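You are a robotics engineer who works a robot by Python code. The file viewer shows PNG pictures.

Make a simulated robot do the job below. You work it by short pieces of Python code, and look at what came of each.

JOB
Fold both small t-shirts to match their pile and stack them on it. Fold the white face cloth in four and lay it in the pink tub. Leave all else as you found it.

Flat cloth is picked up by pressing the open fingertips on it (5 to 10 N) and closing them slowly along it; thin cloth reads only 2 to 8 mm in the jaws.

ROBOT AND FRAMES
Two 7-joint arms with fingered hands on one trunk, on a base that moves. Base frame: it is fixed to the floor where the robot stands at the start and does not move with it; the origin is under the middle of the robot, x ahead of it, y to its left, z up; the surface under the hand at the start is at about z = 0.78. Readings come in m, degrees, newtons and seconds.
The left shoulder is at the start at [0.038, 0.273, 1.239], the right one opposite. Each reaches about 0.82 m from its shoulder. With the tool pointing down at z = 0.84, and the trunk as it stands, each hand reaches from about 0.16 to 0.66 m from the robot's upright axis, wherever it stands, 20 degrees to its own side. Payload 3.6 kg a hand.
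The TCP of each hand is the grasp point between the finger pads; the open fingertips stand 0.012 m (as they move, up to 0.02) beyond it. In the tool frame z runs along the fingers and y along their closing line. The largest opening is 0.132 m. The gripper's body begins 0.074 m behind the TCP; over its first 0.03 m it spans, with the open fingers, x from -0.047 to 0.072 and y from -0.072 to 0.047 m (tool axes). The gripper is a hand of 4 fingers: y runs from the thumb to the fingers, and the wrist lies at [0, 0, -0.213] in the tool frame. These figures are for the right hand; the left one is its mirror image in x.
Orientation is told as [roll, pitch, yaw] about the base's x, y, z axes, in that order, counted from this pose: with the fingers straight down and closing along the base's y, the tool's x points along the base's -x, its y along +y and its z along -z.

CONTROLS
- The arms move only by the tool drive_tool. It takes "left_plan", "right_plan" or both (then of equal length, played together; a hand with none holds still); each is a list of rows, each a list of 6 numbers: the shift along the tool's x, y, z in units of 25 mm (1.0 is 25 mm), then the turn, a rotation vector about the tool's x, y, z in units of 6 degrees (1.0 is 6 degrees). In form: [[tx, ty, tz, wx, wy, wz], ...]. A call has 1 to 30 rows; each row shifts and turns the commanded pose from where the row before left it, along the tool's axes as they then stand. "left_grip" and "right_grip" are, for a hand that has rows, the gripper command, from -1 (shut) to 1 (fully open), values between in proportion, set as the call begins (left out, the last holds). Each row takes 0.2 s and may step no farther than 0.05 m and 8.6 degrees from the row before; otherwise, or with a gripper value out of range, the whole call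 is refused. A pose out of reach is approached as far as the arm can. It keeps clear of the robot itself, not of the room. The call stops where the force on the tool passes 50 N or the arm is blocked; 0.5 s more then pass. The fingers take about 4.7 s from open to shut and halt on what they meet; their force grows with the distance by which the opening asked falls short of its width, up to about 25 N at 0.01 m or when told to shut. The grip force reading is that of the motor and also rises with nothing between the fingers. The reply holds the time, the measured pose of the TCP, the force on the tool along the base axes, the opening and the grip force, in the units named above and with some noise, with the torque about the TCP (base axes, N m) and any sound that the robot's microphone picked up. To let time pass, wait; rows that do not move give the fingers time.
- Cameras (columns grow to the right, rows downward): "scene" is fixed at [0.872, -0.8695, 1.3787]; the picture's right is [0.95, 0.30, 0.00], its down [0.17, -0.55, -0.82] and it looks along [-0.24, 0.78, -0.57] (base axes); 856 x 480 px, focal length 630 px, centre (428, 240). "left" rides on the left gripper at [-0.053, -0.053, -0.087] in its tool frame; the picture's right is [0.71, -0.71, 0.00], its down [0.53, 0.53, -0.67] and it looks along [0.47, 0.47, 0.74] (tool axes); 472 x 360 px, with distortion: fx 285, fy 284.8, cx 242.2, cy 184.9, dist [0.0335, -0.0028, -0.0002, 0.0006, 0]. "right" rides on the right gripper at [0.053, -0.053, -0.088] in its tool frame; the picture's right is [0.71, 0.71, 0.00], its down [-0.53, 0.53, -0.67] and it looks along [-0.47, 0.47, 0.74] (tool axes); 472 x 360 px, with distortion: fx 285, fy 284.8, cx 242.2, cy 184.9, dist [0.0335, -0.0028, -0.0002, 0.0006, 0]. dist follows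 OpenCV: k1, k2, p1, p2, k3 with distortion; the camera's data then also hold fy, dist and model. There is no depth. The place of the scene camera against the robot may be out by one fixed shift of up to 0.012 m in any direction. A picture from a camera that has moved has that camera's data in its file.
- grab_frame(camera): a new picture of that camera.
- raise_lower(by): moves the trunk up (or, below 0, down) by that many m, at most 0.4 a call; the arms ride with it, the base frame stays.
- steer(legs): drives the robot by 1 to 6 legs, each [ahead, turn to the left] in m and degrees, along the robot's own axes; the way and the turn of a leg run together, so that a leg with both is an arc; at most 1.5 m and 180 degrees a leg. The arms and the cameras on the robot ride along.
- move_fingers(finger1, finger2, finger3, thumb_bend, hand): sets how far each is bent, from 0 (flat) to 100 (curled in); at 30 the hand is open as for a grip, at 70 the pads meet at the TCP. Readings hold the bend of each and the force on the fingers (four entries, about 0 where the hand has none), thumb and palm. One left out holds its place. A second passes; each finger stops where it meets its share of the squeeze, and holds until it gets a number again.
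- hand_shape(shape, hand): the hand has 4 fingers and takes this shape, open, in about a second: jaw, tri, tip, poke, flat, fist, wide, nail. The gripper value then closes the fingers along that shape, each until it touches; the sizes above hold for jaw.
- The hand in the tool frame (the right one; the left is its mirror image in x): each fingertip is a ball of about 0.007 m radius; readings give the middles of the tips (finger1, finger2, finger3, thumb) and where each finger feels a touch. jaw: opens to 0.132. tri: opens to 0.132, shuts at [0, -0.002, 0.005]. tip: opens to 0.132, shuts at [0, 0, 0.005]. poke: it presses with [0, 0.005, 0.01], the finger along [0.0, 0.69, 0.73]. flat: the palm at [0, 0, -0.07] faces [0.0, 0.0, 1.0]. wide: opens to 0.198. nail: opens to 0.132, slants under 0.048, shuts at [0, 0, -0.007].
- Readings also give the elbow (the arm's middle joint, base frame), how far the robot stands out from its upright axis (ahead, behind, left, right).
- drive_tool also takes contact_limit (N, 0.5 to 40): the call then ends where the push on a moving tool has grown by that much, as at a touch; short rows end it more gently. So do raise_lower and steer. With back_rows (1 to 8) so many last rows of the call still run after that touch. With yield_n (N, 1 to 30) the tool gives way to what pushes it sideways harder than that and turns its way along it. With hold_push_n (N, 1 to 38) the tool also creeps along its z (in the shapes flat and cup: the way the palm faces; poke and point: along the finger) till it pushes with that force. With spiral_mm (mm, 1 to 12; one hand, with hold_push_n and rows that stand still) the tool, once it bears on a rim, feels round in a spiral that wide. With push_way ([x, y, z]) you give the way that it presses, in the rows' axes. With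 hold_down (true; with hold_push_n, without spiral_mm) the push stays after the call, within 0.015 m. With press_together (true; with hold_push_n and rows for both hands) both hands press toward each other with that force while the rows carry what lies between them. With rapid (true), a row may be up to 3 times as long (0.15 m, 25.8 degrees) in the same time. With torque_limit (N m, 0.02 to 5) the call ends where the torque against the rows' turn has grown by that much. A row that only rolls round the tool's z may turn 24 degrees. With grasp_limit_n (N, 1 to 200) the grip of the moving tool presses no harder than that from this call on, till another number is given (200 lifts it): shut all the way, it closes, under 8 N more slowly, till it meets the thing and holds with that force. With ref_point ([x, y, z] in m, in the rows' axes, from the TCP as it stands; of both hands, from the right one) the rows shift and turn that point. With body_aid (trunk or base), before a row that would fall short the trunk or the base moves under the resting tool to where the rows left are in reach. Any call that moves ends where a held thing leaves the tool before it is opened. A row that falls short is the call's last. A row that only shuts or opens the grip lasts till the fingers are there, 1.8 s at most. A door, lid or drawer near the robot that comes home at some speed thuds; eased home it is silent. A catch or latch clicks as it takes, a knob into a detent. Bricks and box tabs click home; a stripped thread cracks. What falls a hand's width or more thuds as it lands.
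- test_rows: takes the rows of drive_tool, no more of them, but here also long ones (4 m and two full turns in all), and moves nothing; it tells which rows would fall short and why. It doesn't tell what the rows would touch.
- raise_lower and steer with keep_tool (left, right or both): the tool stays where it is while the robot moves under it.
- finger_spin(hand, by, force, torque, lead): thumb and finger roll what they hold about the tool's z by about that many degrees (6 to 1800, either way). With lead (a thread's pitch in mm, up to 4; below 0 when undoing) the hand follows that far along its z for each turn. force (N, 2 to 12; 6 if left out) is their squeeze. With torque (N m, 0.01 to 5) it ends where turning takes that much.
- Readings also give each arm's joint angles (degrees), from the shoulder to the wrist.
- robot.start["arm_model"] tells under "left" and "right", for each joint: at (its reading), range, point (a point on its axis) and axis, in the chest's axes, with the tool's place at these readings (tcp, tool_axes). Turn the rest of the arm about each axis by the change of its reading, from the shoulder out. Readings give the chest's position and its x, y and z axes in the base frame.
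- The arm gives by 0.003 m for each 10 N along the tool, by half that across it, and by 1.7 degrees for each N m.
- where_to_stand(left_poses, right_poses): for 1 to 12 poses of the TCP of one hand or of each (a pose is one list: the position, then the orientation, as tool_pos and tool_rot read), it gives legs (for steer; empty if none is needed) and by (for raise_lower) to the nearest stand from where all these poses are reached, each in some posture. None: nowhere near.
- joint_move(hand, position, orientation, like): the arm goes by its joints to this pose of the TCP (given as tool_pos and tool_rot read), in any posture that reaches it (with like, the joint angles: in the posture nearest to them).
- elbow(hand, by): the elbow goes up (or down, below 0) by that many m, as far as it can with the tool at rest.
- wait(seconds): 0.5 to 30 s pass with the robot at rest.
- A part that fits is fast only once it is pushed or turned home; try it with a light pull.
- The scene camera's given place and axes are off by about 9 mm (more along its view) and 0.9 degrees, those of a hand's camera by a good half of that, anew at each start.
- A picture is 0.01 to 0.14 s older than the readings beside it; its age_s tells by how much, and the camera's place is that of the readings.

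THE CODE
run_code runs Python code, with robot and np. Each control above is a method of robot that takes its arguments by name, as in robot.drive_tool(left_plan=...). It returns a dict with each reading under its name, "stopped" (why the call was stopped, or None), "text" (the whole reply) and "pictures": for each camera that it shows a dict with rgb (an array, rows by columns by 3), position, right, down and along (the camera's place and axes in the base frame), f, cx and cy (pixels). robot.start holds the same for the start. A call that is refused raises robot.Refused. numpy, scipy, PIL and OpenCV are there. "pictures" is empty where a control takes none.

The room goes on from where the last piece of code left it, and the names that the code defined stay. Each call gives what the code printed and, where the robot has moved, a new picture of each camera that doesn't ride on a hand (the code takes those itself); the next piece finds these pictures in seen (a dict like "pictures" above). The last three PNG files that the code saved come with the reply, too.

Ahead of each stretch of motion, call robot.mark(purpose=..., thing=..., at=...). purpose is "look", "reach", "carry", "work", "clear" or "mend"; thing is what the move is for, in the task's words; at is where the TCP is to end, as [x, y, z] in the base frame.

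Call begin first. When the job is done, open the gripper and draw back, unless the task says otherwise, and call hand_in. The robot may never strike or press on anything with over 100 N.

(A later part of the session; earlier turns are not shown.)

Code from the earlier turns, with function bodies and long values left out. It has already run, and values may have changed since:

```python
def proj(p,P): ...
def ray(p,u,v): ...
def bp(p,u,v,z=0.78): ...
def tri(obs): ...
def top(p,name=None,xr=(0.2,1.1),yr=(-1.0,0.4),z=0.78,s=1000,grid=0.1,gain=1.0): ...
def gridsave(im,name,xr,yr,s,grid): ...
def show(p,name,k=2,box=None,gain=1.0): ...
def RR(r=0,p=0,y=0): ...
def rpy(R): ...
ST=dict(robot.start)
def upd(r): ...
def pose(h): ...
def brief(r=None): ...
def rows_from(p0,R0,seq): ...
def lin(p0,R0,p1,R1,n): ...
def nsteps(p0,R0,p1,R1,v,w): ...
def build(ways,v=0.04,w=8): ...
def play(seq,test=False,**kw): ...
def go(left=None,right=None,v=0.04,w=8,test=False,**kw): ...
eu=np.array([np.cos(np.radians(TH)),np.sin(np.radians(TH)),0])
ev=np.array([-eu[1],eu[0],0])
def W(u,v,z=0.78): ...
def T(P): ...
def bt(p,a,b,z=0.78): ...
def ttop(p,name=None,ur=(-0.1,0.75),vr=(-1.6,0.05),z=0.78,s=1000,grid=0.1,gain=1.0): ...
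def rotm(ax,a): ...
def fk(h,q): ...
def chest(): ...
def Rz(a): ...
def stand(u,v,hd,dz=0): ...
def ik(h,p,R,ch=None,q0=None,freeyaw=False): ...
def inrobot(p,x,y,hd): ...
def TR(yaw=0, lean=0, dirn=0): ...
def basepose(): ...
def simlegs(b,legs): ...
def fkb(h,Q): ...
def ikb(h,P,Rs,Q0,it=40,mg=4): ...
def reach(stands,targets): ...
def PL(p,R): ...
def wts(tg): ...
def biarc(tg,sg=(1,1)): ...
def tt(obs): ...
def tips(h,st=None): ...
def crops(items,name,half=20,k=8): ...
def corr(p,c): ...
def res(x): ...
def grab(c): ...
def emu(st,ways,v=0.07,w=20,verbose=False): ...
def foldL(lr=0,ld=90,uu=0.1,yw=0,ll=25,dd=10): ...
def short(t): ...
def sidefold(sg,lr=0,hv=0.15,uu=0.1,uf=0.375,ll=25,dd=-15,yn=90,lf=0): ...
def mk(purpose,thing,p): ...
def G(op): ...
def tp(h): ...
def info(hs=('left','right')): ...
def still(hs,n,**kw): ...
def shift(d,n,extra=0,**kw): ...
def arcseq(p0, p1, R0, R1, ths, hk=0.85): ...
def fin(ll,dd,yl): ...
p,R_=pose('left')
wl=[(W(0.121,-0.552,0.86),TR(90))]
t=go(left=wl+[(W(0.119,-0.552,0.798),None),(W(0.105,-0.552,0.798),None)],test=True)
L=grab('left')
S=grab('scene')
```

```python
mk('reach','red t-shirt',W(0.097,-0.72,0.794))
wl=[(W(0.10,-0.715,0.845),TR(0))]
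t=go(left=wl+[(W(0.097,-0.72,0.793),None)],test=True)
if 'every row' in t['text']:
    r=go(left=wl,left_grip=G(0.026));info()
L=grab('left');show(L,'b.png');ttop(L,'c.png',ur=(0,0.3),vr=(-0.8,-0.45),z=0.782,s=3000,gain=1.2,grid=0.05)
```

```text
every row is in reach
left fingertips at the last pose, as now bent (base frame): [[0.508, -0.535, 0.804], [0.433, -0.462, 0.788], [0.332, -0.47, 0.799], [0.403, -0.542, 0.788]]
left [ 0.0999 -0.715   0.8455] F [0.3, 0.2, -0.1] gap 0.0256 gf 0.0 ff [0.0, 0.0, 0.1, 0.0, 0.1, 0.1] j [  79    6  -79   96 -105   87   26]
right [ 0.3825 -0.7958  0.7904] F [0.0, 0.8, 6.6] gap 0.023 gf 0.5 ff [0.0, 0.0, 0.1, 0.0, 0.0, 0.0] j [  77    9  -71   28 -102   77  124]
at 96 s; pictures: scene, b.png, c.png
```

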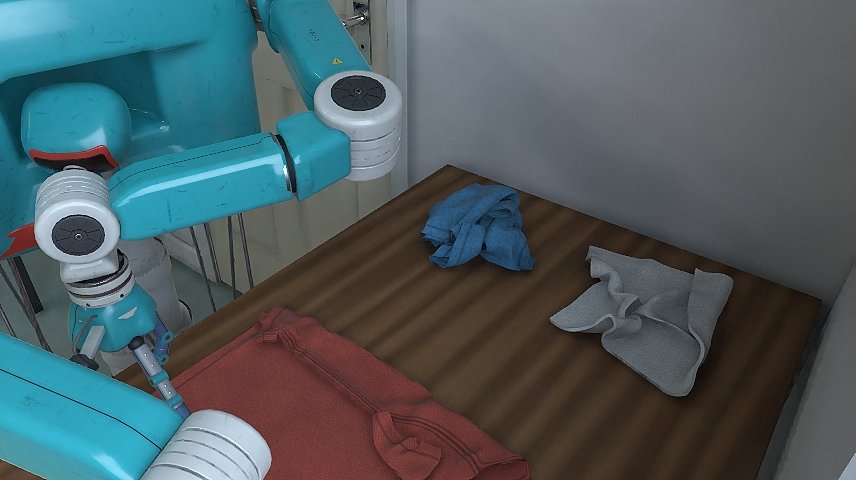

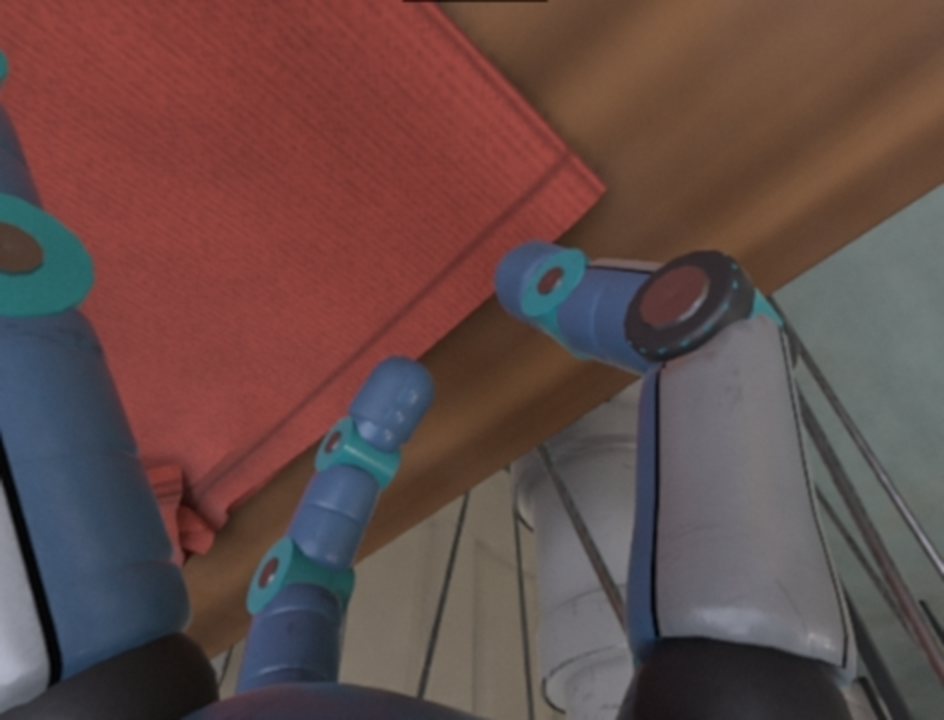

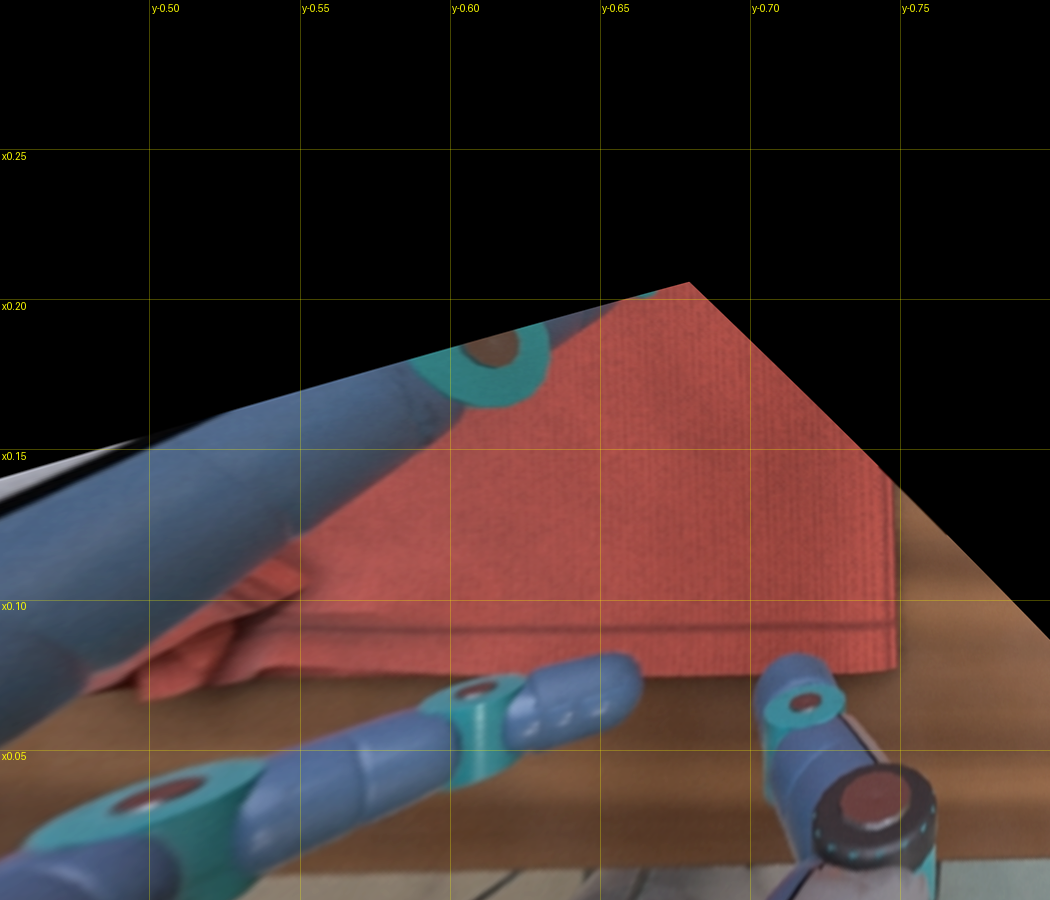

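```python
r=go(left=[(W(0.097,-0.7245,0.80),None)],v=0.02)
r=still(['left','right'],6,hold_push_n=6);info()
if min(ST['left_contact_force'][2],ST['right_contact_force'][2])>3.5:
    r=shift({'left':0.0125*ev,'right':0.0115*pose('right')[1][:,1]},5,extra=3,hold_push_n=6,left_grip=-1,right_grip=-1);info()
for h in ['left','right']: print(ST[h+'_fingertips'],ST[h+'_bend'])
L=grab('left');R=grab('right');show(L,'b.png');show(R,'c.png')
```

```text
left [ 0.0971 -0.7239  0.7955] F [0.3, 1.0, 6.3] gap 0.0262 gf 0.0 ff [0.0, 0.0, 0.0, 0.1, 0.0, 0.0] j [  76    3  -84   90 -109   83   24]
right [ 0.3823 -0.7955  0.7905] F [0.2, 0.0, 5.5] gap 0.023 gf 0.7 ff [0.1, 0.0, 0.0, 0.1, 0.0, 0.1] j [  77    9  -71   28 -102   77  124]
left [ 0.0957 -0.7132  0.7972] F [0.3, 0.6, 1.1] gap 0.0 gf 25.0 ff [0.0, 0.0, 0.1, 0.0, 0.0, 0.0] j [  75    5  -84   93 -110   83   25]
right [ 0.3842 -0.7856  0.7882] F [-0.4, 0.0, 5.5] gap 0.0144 gf 24.5 ff [0.1, 0.1, 0.1, 0.0, 0.0, 0.0] j [  78    4  -70   21 -101   76  121]
[[-0.0865, -0.0003, -0.001], [0.0002, 0.005, 0.0051], [0.0862, 0.0001, -0.0018], [0.0001, -0.0034, 0.0051]] [17.0, 71.0, 17.0, 70.0]
[[0.0761, -0.0001, 0.0043], [-0.0002, 0.0055, 0.0003], [-0.0819, 0.0006, 0.002], [0.0002, -0.0079, 0.0022]] [27.0, 73.0, 19.0, 67.0]
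at 102 s; pictures: scene, b.png, c.png
```

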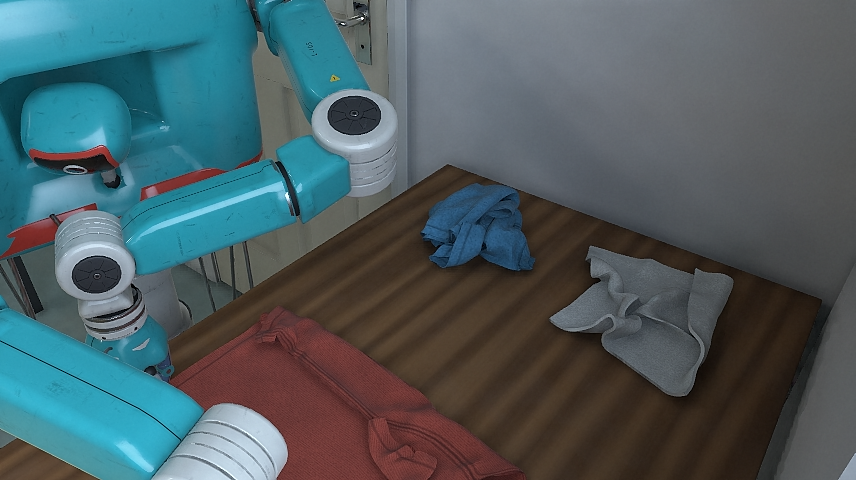

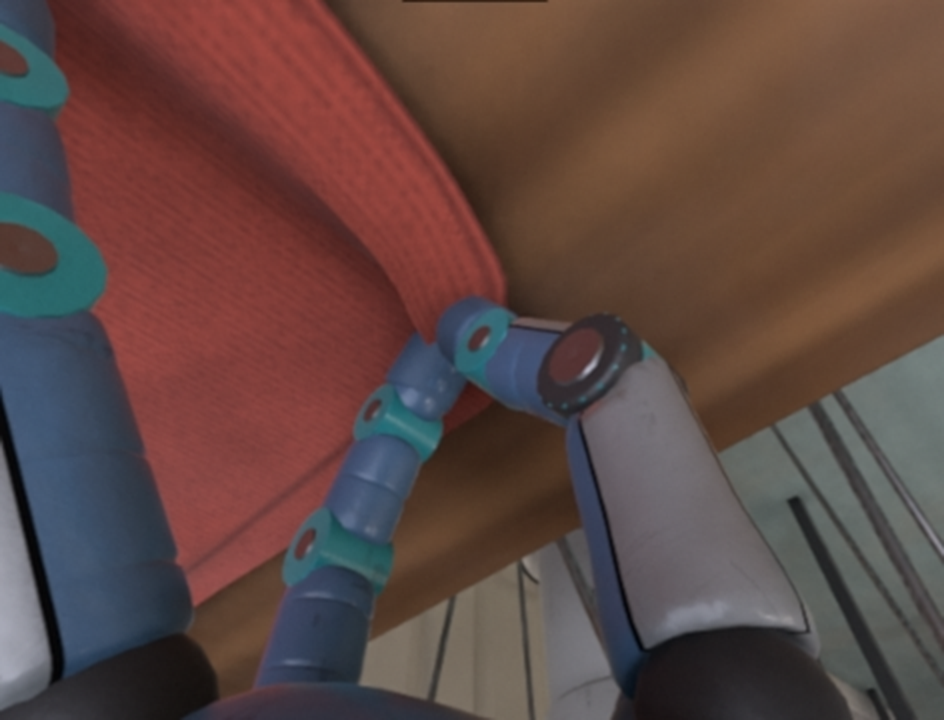

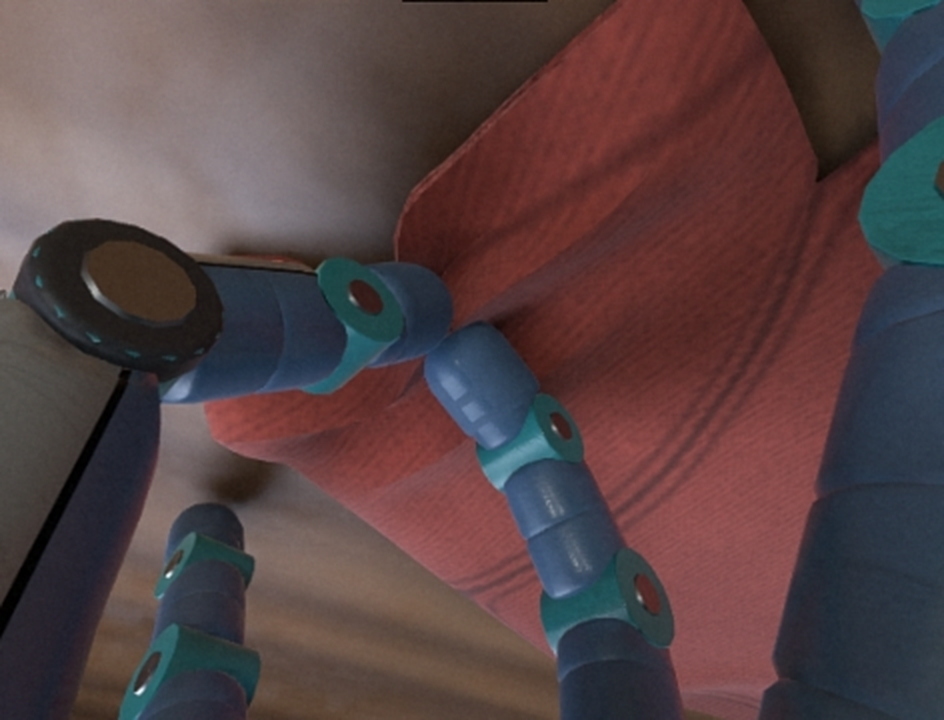

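```python
mk('work','red t-shirt',W(0.384,-0.57,0.815))
r=go(left=[(W(0.096,-0.709,0.812),TR(0,5,-90))],right=[(W(0.384,-0.775,0.83),TR(-10,3,-90))],v=0.012);info()
for h in ['left','right']: print(ST[h+'_fingertips'],ST[h+'_bend'])
L=grab('left');R=grab('right');show(L,'b.png');show(R,'c.png')
```

```text
left [ 0.0976 -0.7073  0.8106] F [-0.1, 0.0, 0.5] gap 0.0 gf 25.1 ff [0.0, 0.0, 0.1, 0.0, 0.0, 0.0] j [  75    9  -83   99 -112   81   27]
right [ 0.384  -0.7751  0.8267] F [-0.1, 0.0, -0.3] gap 0.0138 gf 25.5 ff [0.0, 0.1, 0.0, 0.0, 0.1, 0.0] j [  81    8  -72   30 -102   82  126]
[[-0.075, -0.0002, 0.0036], [0.0007, 0.0067, 0.0063], [0.0747, -0.0003, 0.0044], [-0.0002, -0.0022, 0.0036]] [28.0, 70.0, 28.0, 70.0]
[[0.0747, 0.0, 0.0047], [-0.0002, 0.0055, 0.0003], [-0.0824, 0.0006, 0.0012], [0.0, -0.0067, 0.0014]] [27.0, 73.0, 19.0, 67.0]
at 103 s; pictures: scene, b.png, c.png
```

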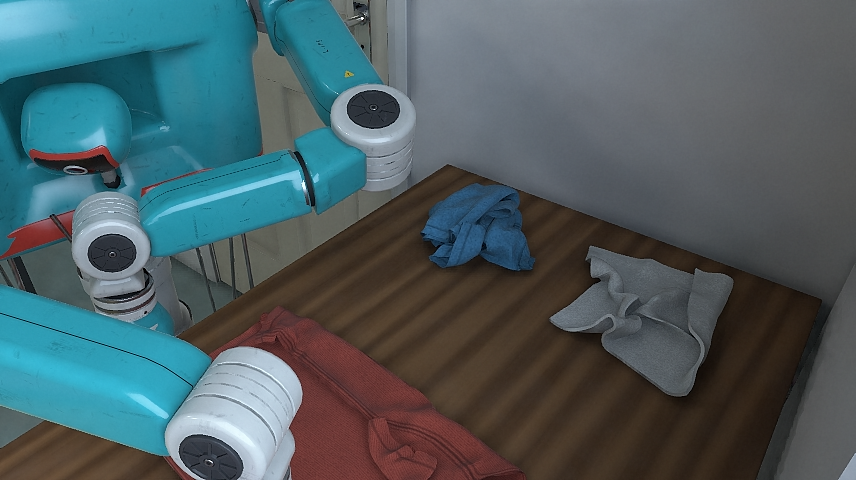

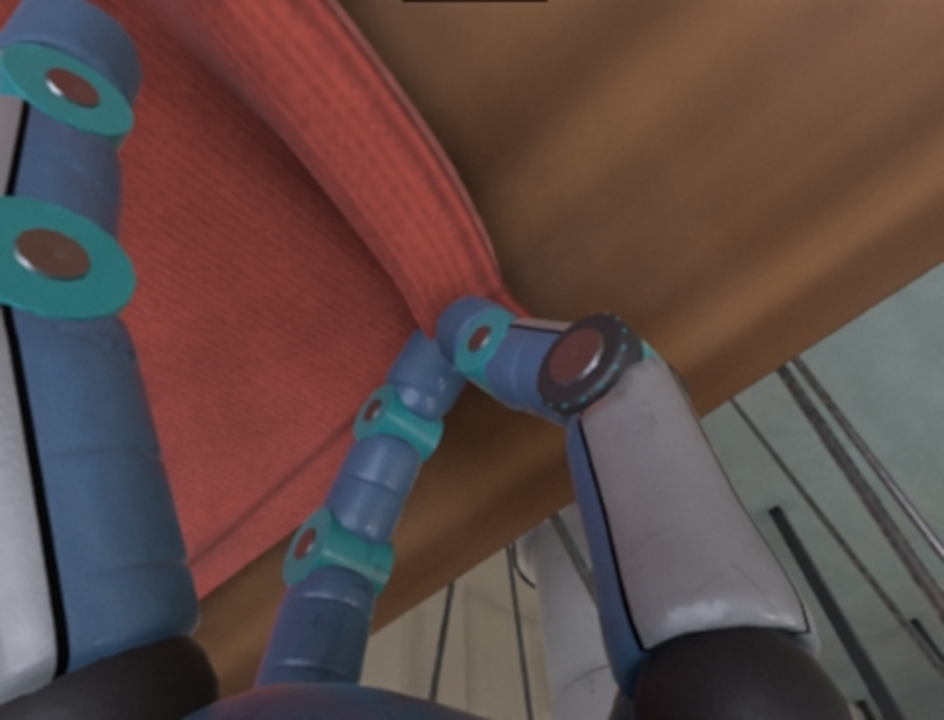

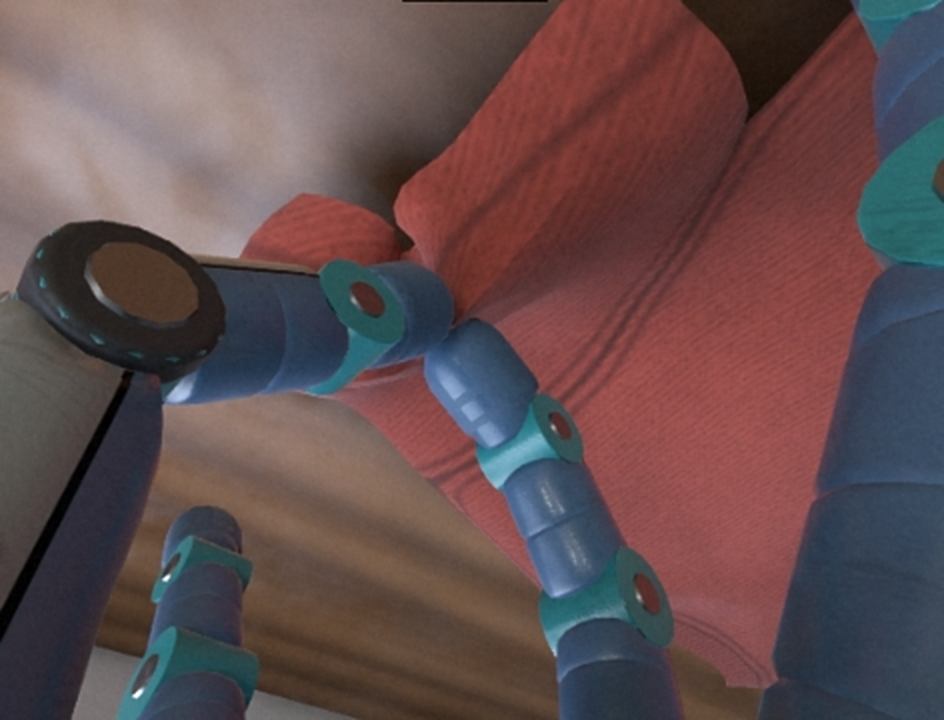

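```python
def finR(ll,dd):
    return dict(right=[(W(0.384,-0.74,0.87),TR(-6,ll*0.3,dd)),(W(0.384,-0.68,0.89),TR(-3,ll*0.6,dd)),(W(0.384,-0.615,0.865),TR(0,ll*0.9,dd)),(W(0.384,-0.578,0.82),TR(0,ll,dd))],
      left=[(W(0.097,-0.695,0.826),TR(0,18,-90)),(W(0.097,-0.675,0.833),TR(0,32,-90)),(W(0.097,-0.65,0.825),TR(0,42,-90)),(W(0.097,-0.635,0.808),TR(0,48,-90))])
b=basepose()
for hd in [b[2],0,10,20]:
    for ll,dd in [(15,-20),(25,-50),(30,-70),(40,-80)]:
        print(round(hd),ll,dd,short(emu((b[0],b[1]+0.0008*(b[2]-hd),hd,-0.06),finR(ll,dd),v=0.04,w=12)))
```

```text
-12 15 -20 (8 rows) right : row 6, 7, 8 (row 6: BODY; short by 0.012 m and 1.0 degrees 
-12 25 -50 (8 rows) right : row 5, 6, 7, 8 (row 5: BODY; short by 0.015 m and 2.0 degrees 
-12 30 -70 (8 rows) right : row 4, 5, 6, 7, 8 (row 4: BODY; short by 0.018 m and 3.0 degrees 
-12 40 -80 (8 rows) right : row 3, 4, 5, 6, 7, 8 (row 3: BODY; short by 0.013 m and 3.0 degrees 
0 15 -20 (9 rows) every row is in reach
0 25 -50 (9 rows) right : row 9 (row 9: BODY; short by 0.014 m and 1.0 degrees 
0 30 -70 (9 rows) right : row 7, 8, 9 (row 7: BODY; short by 0.007 m and 1.0 degrees 
0 40 -80 (9 rows) right : row 6, 7, 8, 9 (row 6: BODY; short by 0.004 m and 1.0 degrees 
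10 15 -20 (11 rows) every row is in reach
10 25 -50 (11 rows) every row is in reach
10 30 -70 (11 rows) every row is in reach
10 40 -80 (11 rows) right : row 10, 11 (row 10: the arm is stretched; short by 0.017 m and 1.0 degrees 
20 15 -20 (13 rows) every row is in reach
20 25 -50 (13 rows) every row is in reach
20 30 -70 (13 rows) every row is in reach
20 40 -80 (13 rows) every row is in reach
at 103 s; pictures: scene
```

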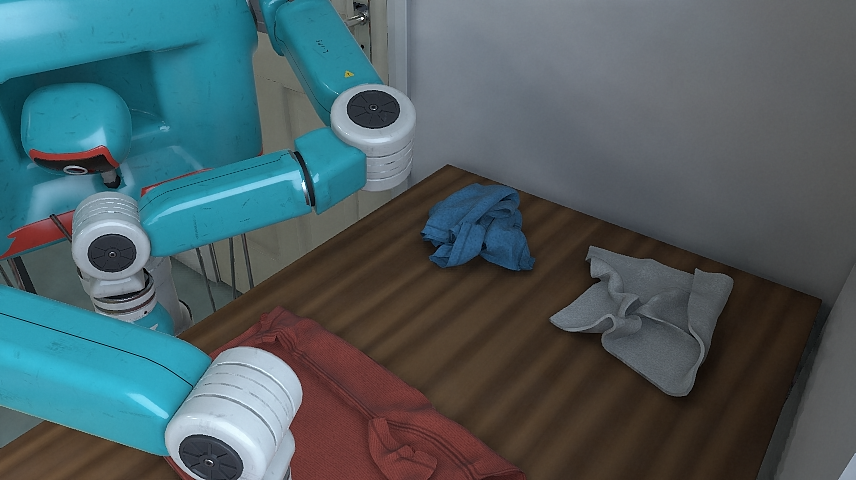

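```python
w=finR(30,-70)
r=go(left=w['left'][:2],right=[w['right'][0],(W(0.384,-0.68,0.89),TR(-3,8,-40))],v=0.02,w=7);info()
r=upd(robot.steer(legs=[[0,22]],keep_tool='both'));print(r['text'][:200],basepose());info()
L=grab('left');R=grab('right');show(L,'b.png');show(R,'c.png')
t=go(left=w['left'][2:],right=w['right'][2:],test=True)
```

```text
left [ 0.0969 -0.6753  0.833 ] F [0.2, 0.1, 0.0] gap 0.0 gf 24.9 ff [0.0, 0.0, 0.1, 0.0, 0.0, 0.0] j [  62   30  -81  124 -135   62   32]
right [ 0.3831 -0.6801  0.8901] F [-0.6, 0.4, -0.6] gap 0.0138 gf 25.2 ff [0.1, 0.0, 0.0, 0.1, 0.0, 0.0] j [  89    3  -72   38 -104   84  134]
time: 109.8
left_tool_pos: [0.4301, -0.4589, 0.8323]
left_tool_rot: [-32.5, -0.3, -20.0]
left_contact_force: [0.4, 0.3, 0.4]
left_wrist_torque: [0.0, 0.01, 0.0]
left_finger_gap: 0.0
left_grip_force: 2 [-0.17550608 -0.60246171 10.1       ]
left [ 0.0935 -0.6757  0.8323] F [0.4, 0.3, 0.4] gap 0.0 gf 24.7 ff [0.0, 0.0, 0.1, 0.0, 0.1, 0.1] j [  71   16  -84  110 -120   54   10]
right [ 0.3803 -0.6808  0.8903] F [-0.4, 0.0, -0.5] gap 0.0138 gf 24.5 ff [0.0, 0.1, 0.0, 0.0, 0.0, 0.1] j [  77   39  -71   83 -104   89  162]
every row is in reach
left fingertips at the last pose, as now bent (base frame): [[0.516, -0.451, 0.806], [0.447, -0.422, 0.8], [0.376, -0.398, 0.805], [0.446, -0.426, 0.807]]
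right fingertips at the last pose, as now bent (base frame): [[0.666, -0.448, 0.804], [0.737, -0.466, 0.818], [0.814, -0.494, 0.834], [0.734, -0.475, 0.822]]
at 110 s; pictures: scene, b.png, c.png
```

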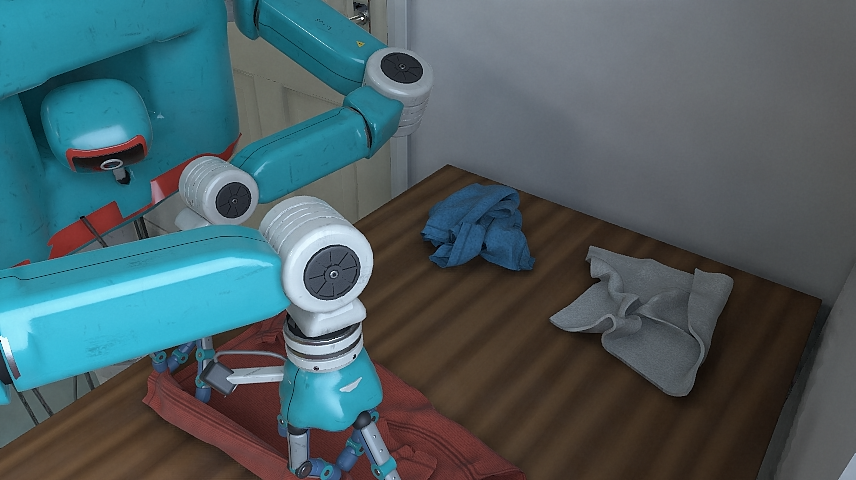

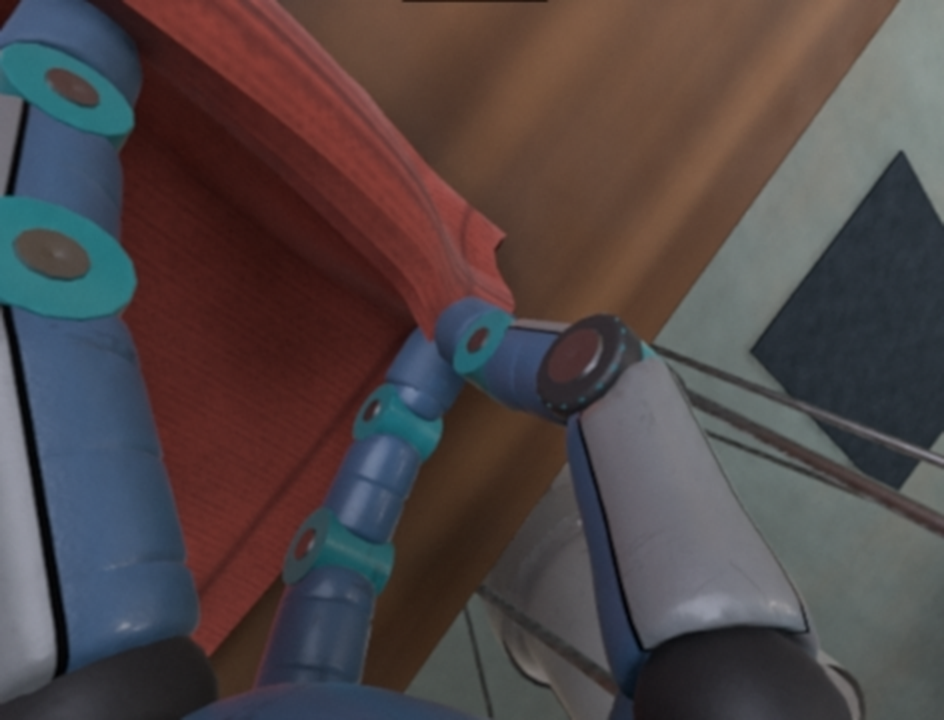

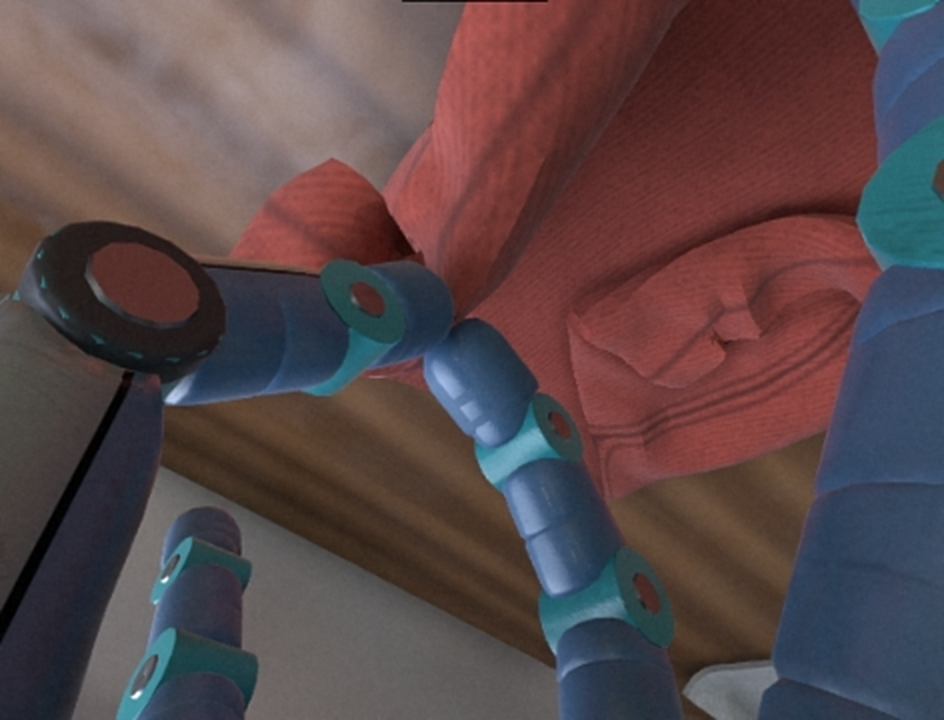

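```python
r=go(left=w['left'][2:],right=[w['right'][2],(W(0.384,-0.582,0.825),TR(0,30,-70))],v=0.018,w=7);info()
L=grab('left');R=grab('right');show(L,'a.png')
ttop(R,'b.png',ur=(0.2,0.6),vr=(-0.8,-0.45),z=0.786,s=2400,gain=1.2,grid=0.05)
S=grab('scene');ttop(S,'c.png',ur=(0,0.6),vr=(-0.9,-0.35),z=0.788,s=1800,gain=1.4,grid=0.05)
```

```text
left [ 0.0972 -0.6355  0.808 ] F [0.1, 0.4, -0.1] gap 0.0 gf 25.2 ff [0.0, 0.0, 0.1, 0.1, 0.1, 0.0] j [  59   29  -86  113 -121   34   -3]
right [ 0.3839 -0.583   0.8255] F [-1.3, -0.8, -0.4] gap 0.0125 gf 25.1 ff [0.0, 0.0, 0.0, 0.0, 0.0, 0.0] j [  84   -4  -85   26 -112   93  149]
at 112 s; pictures: scene, a.png, b.png, c.png
```

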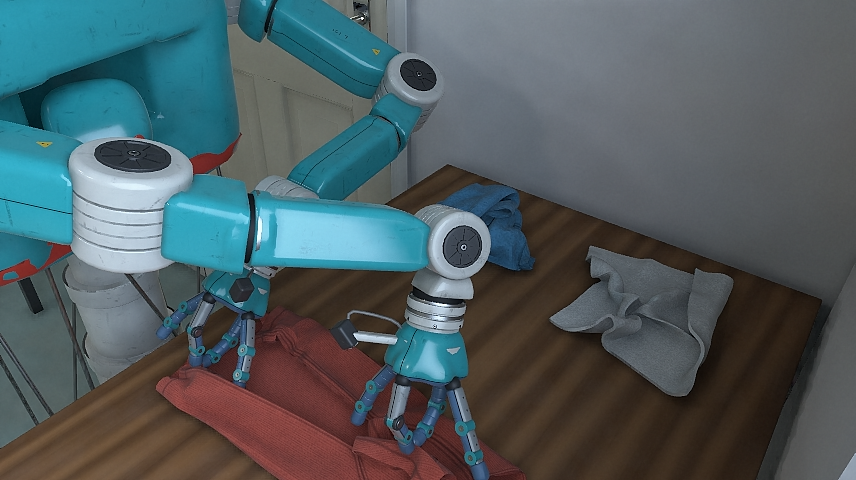

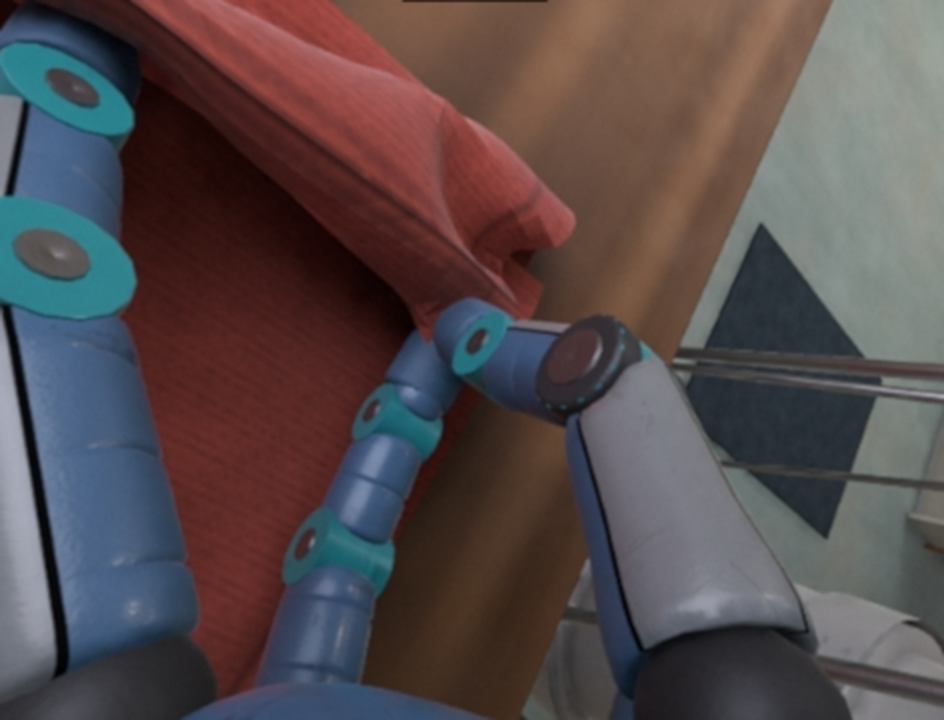

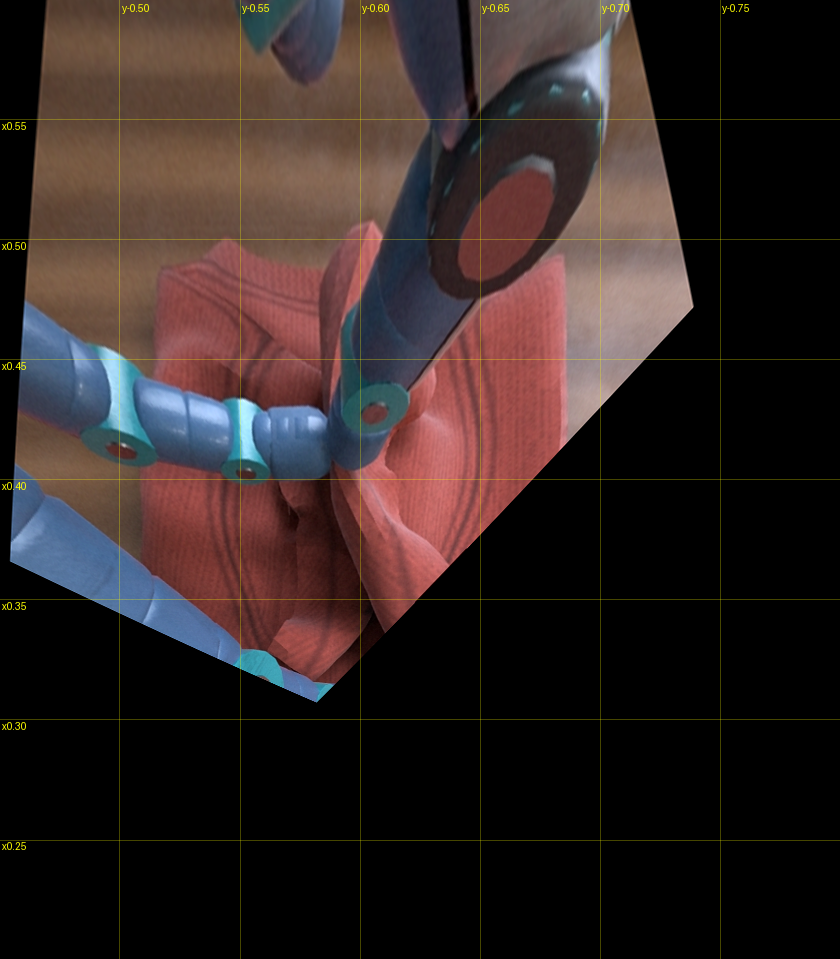

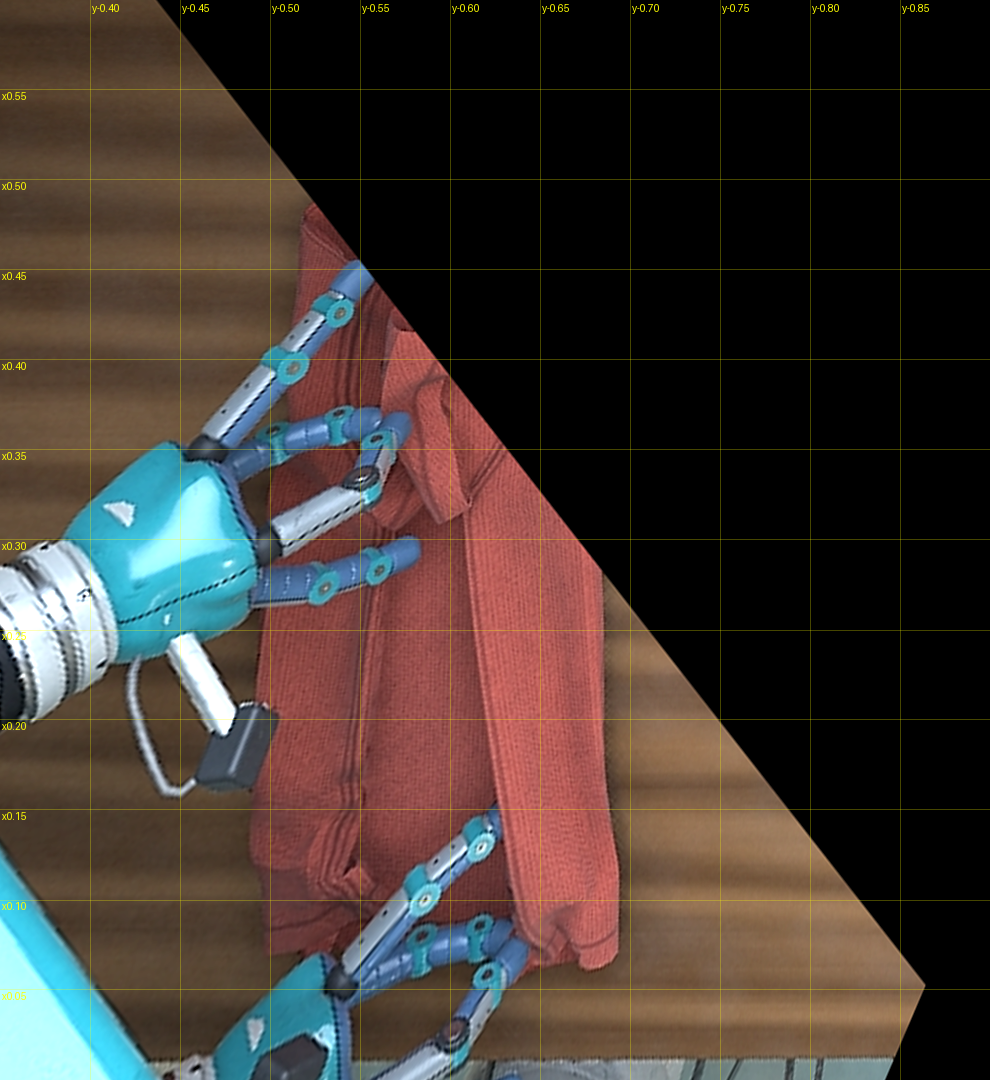

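```python
r=go(left=[(W(0.097,-0.612,0.806),None)],right=[(W(0.384,-0.583,0.82),None)],v=0.01);info()
mk('clear','red t-shirt',W(0.2,-0.45,0.95))
r=still(['left','right'],4,left_grip=G(0.025),right_grip=G(0.03));info()
wl=[(W(0.097,-0.585,0.825),None),(W(0.13,-0.45,0.96),TR(70,15,-90))]
wr=[(W(0.38,-0.575,0.855),TR(0,25,-60)),(W(0.33,-0.72,0.99),TR(20,10,0))]
t=go(left=wl,right=wr,test=True)
if 'every row' in t['text']:
    r=go(left=wl,right=wr,v=[0.012,0.035]);info()
L=grab('left');R=grab('right');show(L,'a.png')
ttop(R,'b.png',ur=(0.2,0.6),vr=(-0.8,-0.45),z=0.786,s=2400,gain=1.2,grid=0.05)
S=grab('scene');ttop(S,'c.png',ur=(0,0.6),vr=(-0.9,-0.35),z=0.788,s=1800,gain=1.4,grid=0.05)
```

```text
left [ 0.0963 -0.611   0.8057] F [0.0, 0.3, 0.0] gap 0.0 gf 24.7 ff [0.0, 0.0, 0.1, 0.0, 0.1, 0.0] j [  59   33  -87  115 -119   32   -6]
right [ 0.3834 -0.5823  0.82  ] F [-1.2, -0.6, -0.5] gap 0.0125 gf 24.5 ff [0.0, 0.1, 0.1, 0.0, 0.0, 0.0] j [  84   -5  -85   25 -112   92  148]
left [ 0.0964 -0.6121  0.8074] F [-0.3, -0.5, 3.7] gap 0.0243 gf 0.1 ff [0.1, 0.1, 0.0, 0.1, 0.0, 0.1] j [  59   33  -87  115 -119   32   -6]
right [ 0.3834 -0.5824  0.8202] F [-1.3, -0.7, -0.5] gap 0.0304 gf 0.1 ff [0.0, 0.0, 0.0, 0.0, 0.0, 0.0] j [  84   -5  -85   25 -112   92  148]
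every row is in reach
left fingertips at the last pose, as now bent (base frame): [[0.605, -0.188, 0.945], [0.529, -0.25, 0.953], [0.484, -0.327, 0.989], [0.557, -0.274, 0.956]]
right fingertips at the last pose, as now bent (base frame): [[0.54, -0.582, 0.982], [0.637, -0.561, 0.983], [0.729, -0.582, 1.016], [0.637, -0.605, 0.986]]
left [ 0.1301 -0.4497  0.9593] F [-0.1, 0.3, 0.0] gap 0.025 gf 0.1 ff [0.1, 0.0, 0.1, 0.1, 0.1, 0.0] j [ 79  52 -68 127 -87  77  60]
right [ 0.3299 -0.7195  0.9897] F [-0.8, 0.3, -0.5] gap 0.0304 gf 0.0 ff [0.0, 0.1, 0.0, 0.0, 0.1, 0.0] j [ 82  56 -66 107 -96  91 147]
at 118 s; pictures: scene, a.png, b.png, c.png
```

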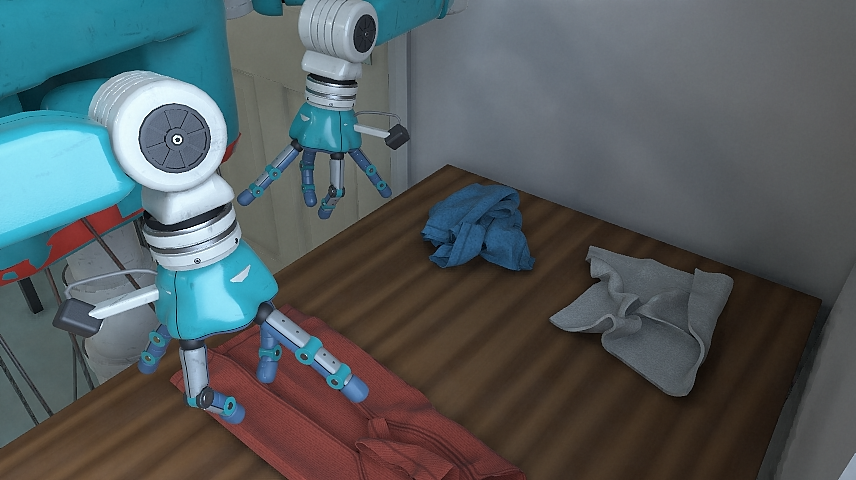

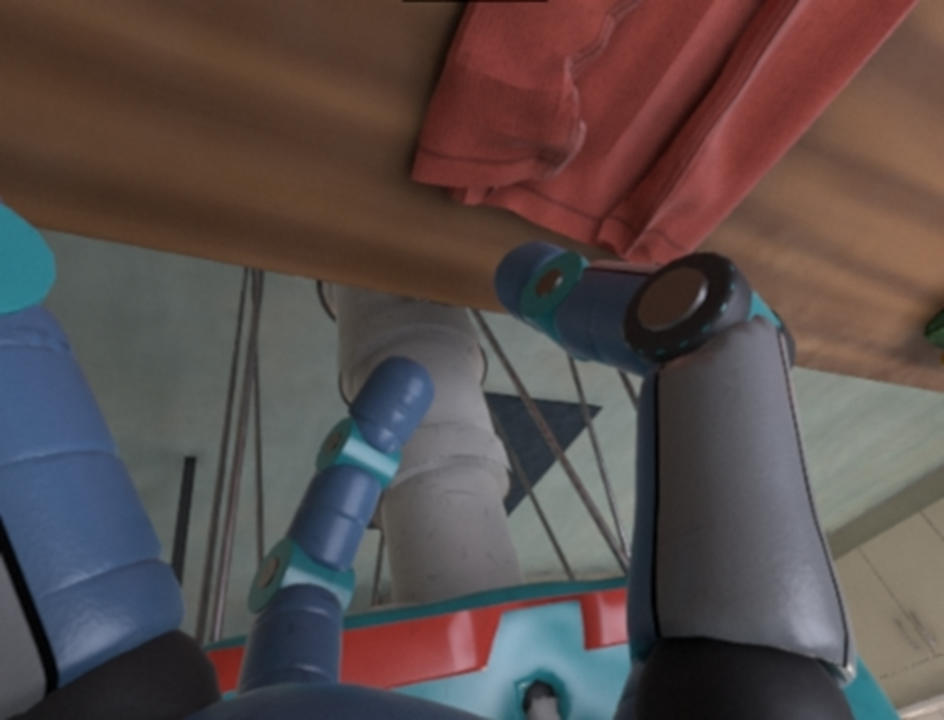

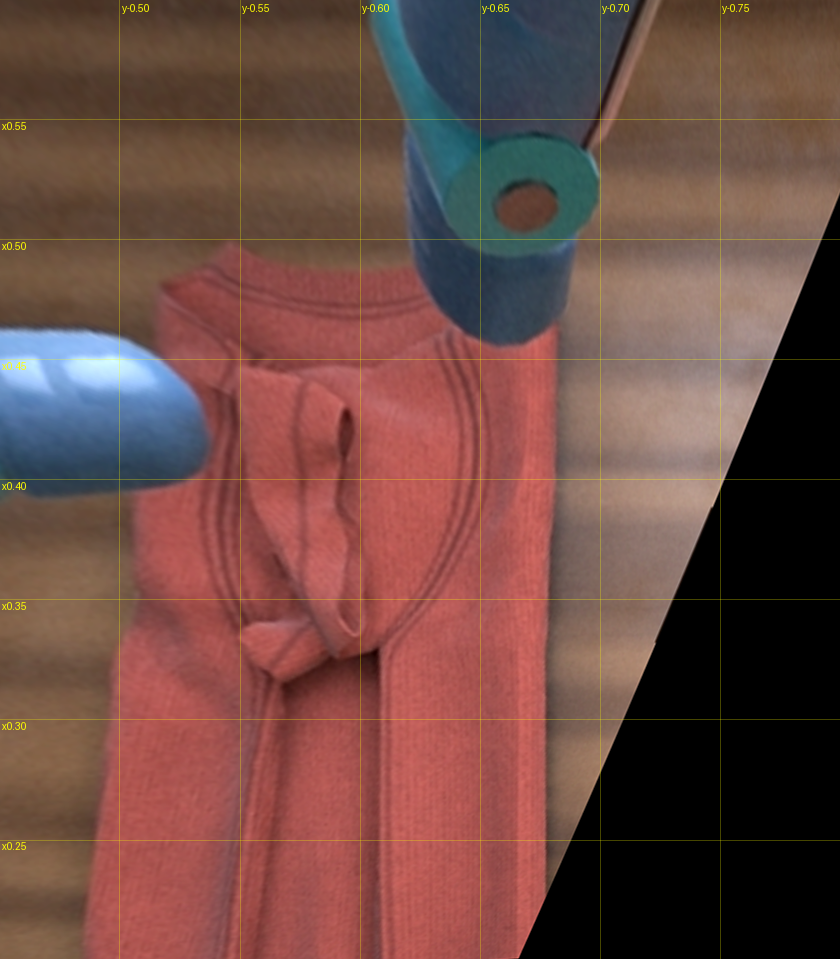

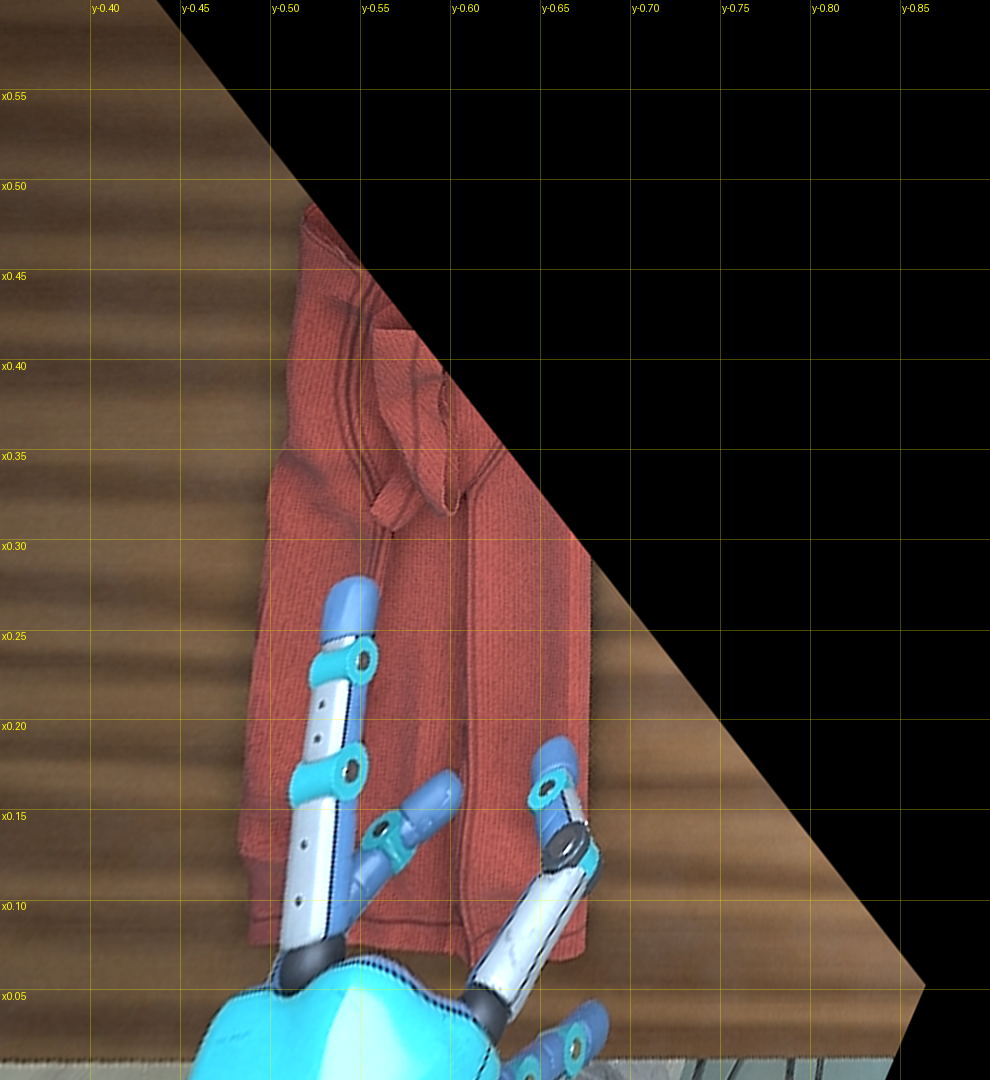

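```python
def half(us,yl=110,yr=110,lo=5,ue=0.10):
    vl,vr=-0.530,-0.667
    ul=(us+ue)/2
    return dict(left=[(W(us,vl,0.85),TR(yl,lo,-90)),(W(us,vl,0.797),None),(W(ul,vl+0.01,0.95),TR(yl,20,-25)),(W(ue,vl+0.02,0.82),TR(yl,40,-12))],
                right=[(W(us,vr,0.85),TR(yr,lo,90)),(W(us,vr,0.797),None),(W(ul,vr,0.95),TR(yr,20,25)),(W(ue,vr+0.005,0.82),TR(yr,40,12))])
for st in [(-0.176,-0.595,0,-0.06),(-0.176,-0.595,0,-0.12),(-0.155,-0.595,0,-0.1)]:
    for us in [0.456,0.43,0.40]:
        print(st,us,short(emu(st,half(us))))
```

```text
(-0.176, -0.595, 0, -0.06) 0.456 (14 rows) left : row 5, 6, 14 (row 5: the arm is stretched; short by 0.024 m and 3.0 degrees | right : row 5, 6, 14 (row 5: the arm is stretched; short by 0.021 m and 9.0 degrees 
(-0.176, -0.595, 0, -0.06) 0.43 (14 rows) left : row 6, 14 (row 6: the arm is stretched; short by 0.041 m and 0.0 degrees | right : row 6, 14 (row 6: the arm is stretched; short by 0.026 m and 0.0 degrees 
(-0.176, -0.595, 0, -0.06) 0.4 (13 rows) left : row 13 (row 13: BODY; short by 0.01 m and 1.0 degrees | right : row 13 (row 13: BODY; short by 0.007 m and 1.0 degrees 
(-0.176, -0.595, 0, -0.12) 0.456 (14 rows) left : row 5, 6, 14 (row 5: the arm is stretched; short by 0.016 m and 3.0 degrees | right : row 5, 6, 14 (row 5: the arm is stretched; short by 0.013 m and 6.0 degrees 
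(-0.176, -0.595, 0, -0.12) 0.43 (14 rows) left : row 14 (row 14: joint 4, 7 at its end (1 is at the shoulder); short by 0.053 m and 6.0 degrees | right : row 14 (row 14: BODY; short by 0.019 m and 2.0 degrees 
(-0.176, -0.595, 0, -0.12) 0.4 (13 rows) left : row 13 (row 13: joint 4, 6 at its end (1 is at the shoulder); short by 0.056 m and 5.0 degrees | right : row 13 (row 13: BODY; short by 0.019 m and 2.0 degrees 
(-0.155, -0.595, 0, -0.1) 0.456 (14 rows) left : row 6, 13, 14 (row 6: the arm is stretched; short by 0.026 m and 0.0 degrees | right : row 6, 14 (row 6: the arm is stretched; short by 0.009 m and 0.0 degrees 
(-0.155, -0.595, 0, -0.1) 0.43 (14 rows) left : row 13, 14 (row 13: joint 4, 7 at its end (1 is at the shoulder); short by 0.015 m and 1.0 degrees | right : row 14 (row 14: BODY; short by 0.038 m and 4.0 degrees 
(-0.155, -0.595, 0, -0.1) 0.4 (13 rows) left : row 12, 13 (row 12: joint 4 at its end (1 is at the shoulder); short by 0.01 m and 1.0 degrees | right : row 13 (row 13: BODY; short by 0.039 m and 4.0 degrees
at 118 s; pictures: scene
```

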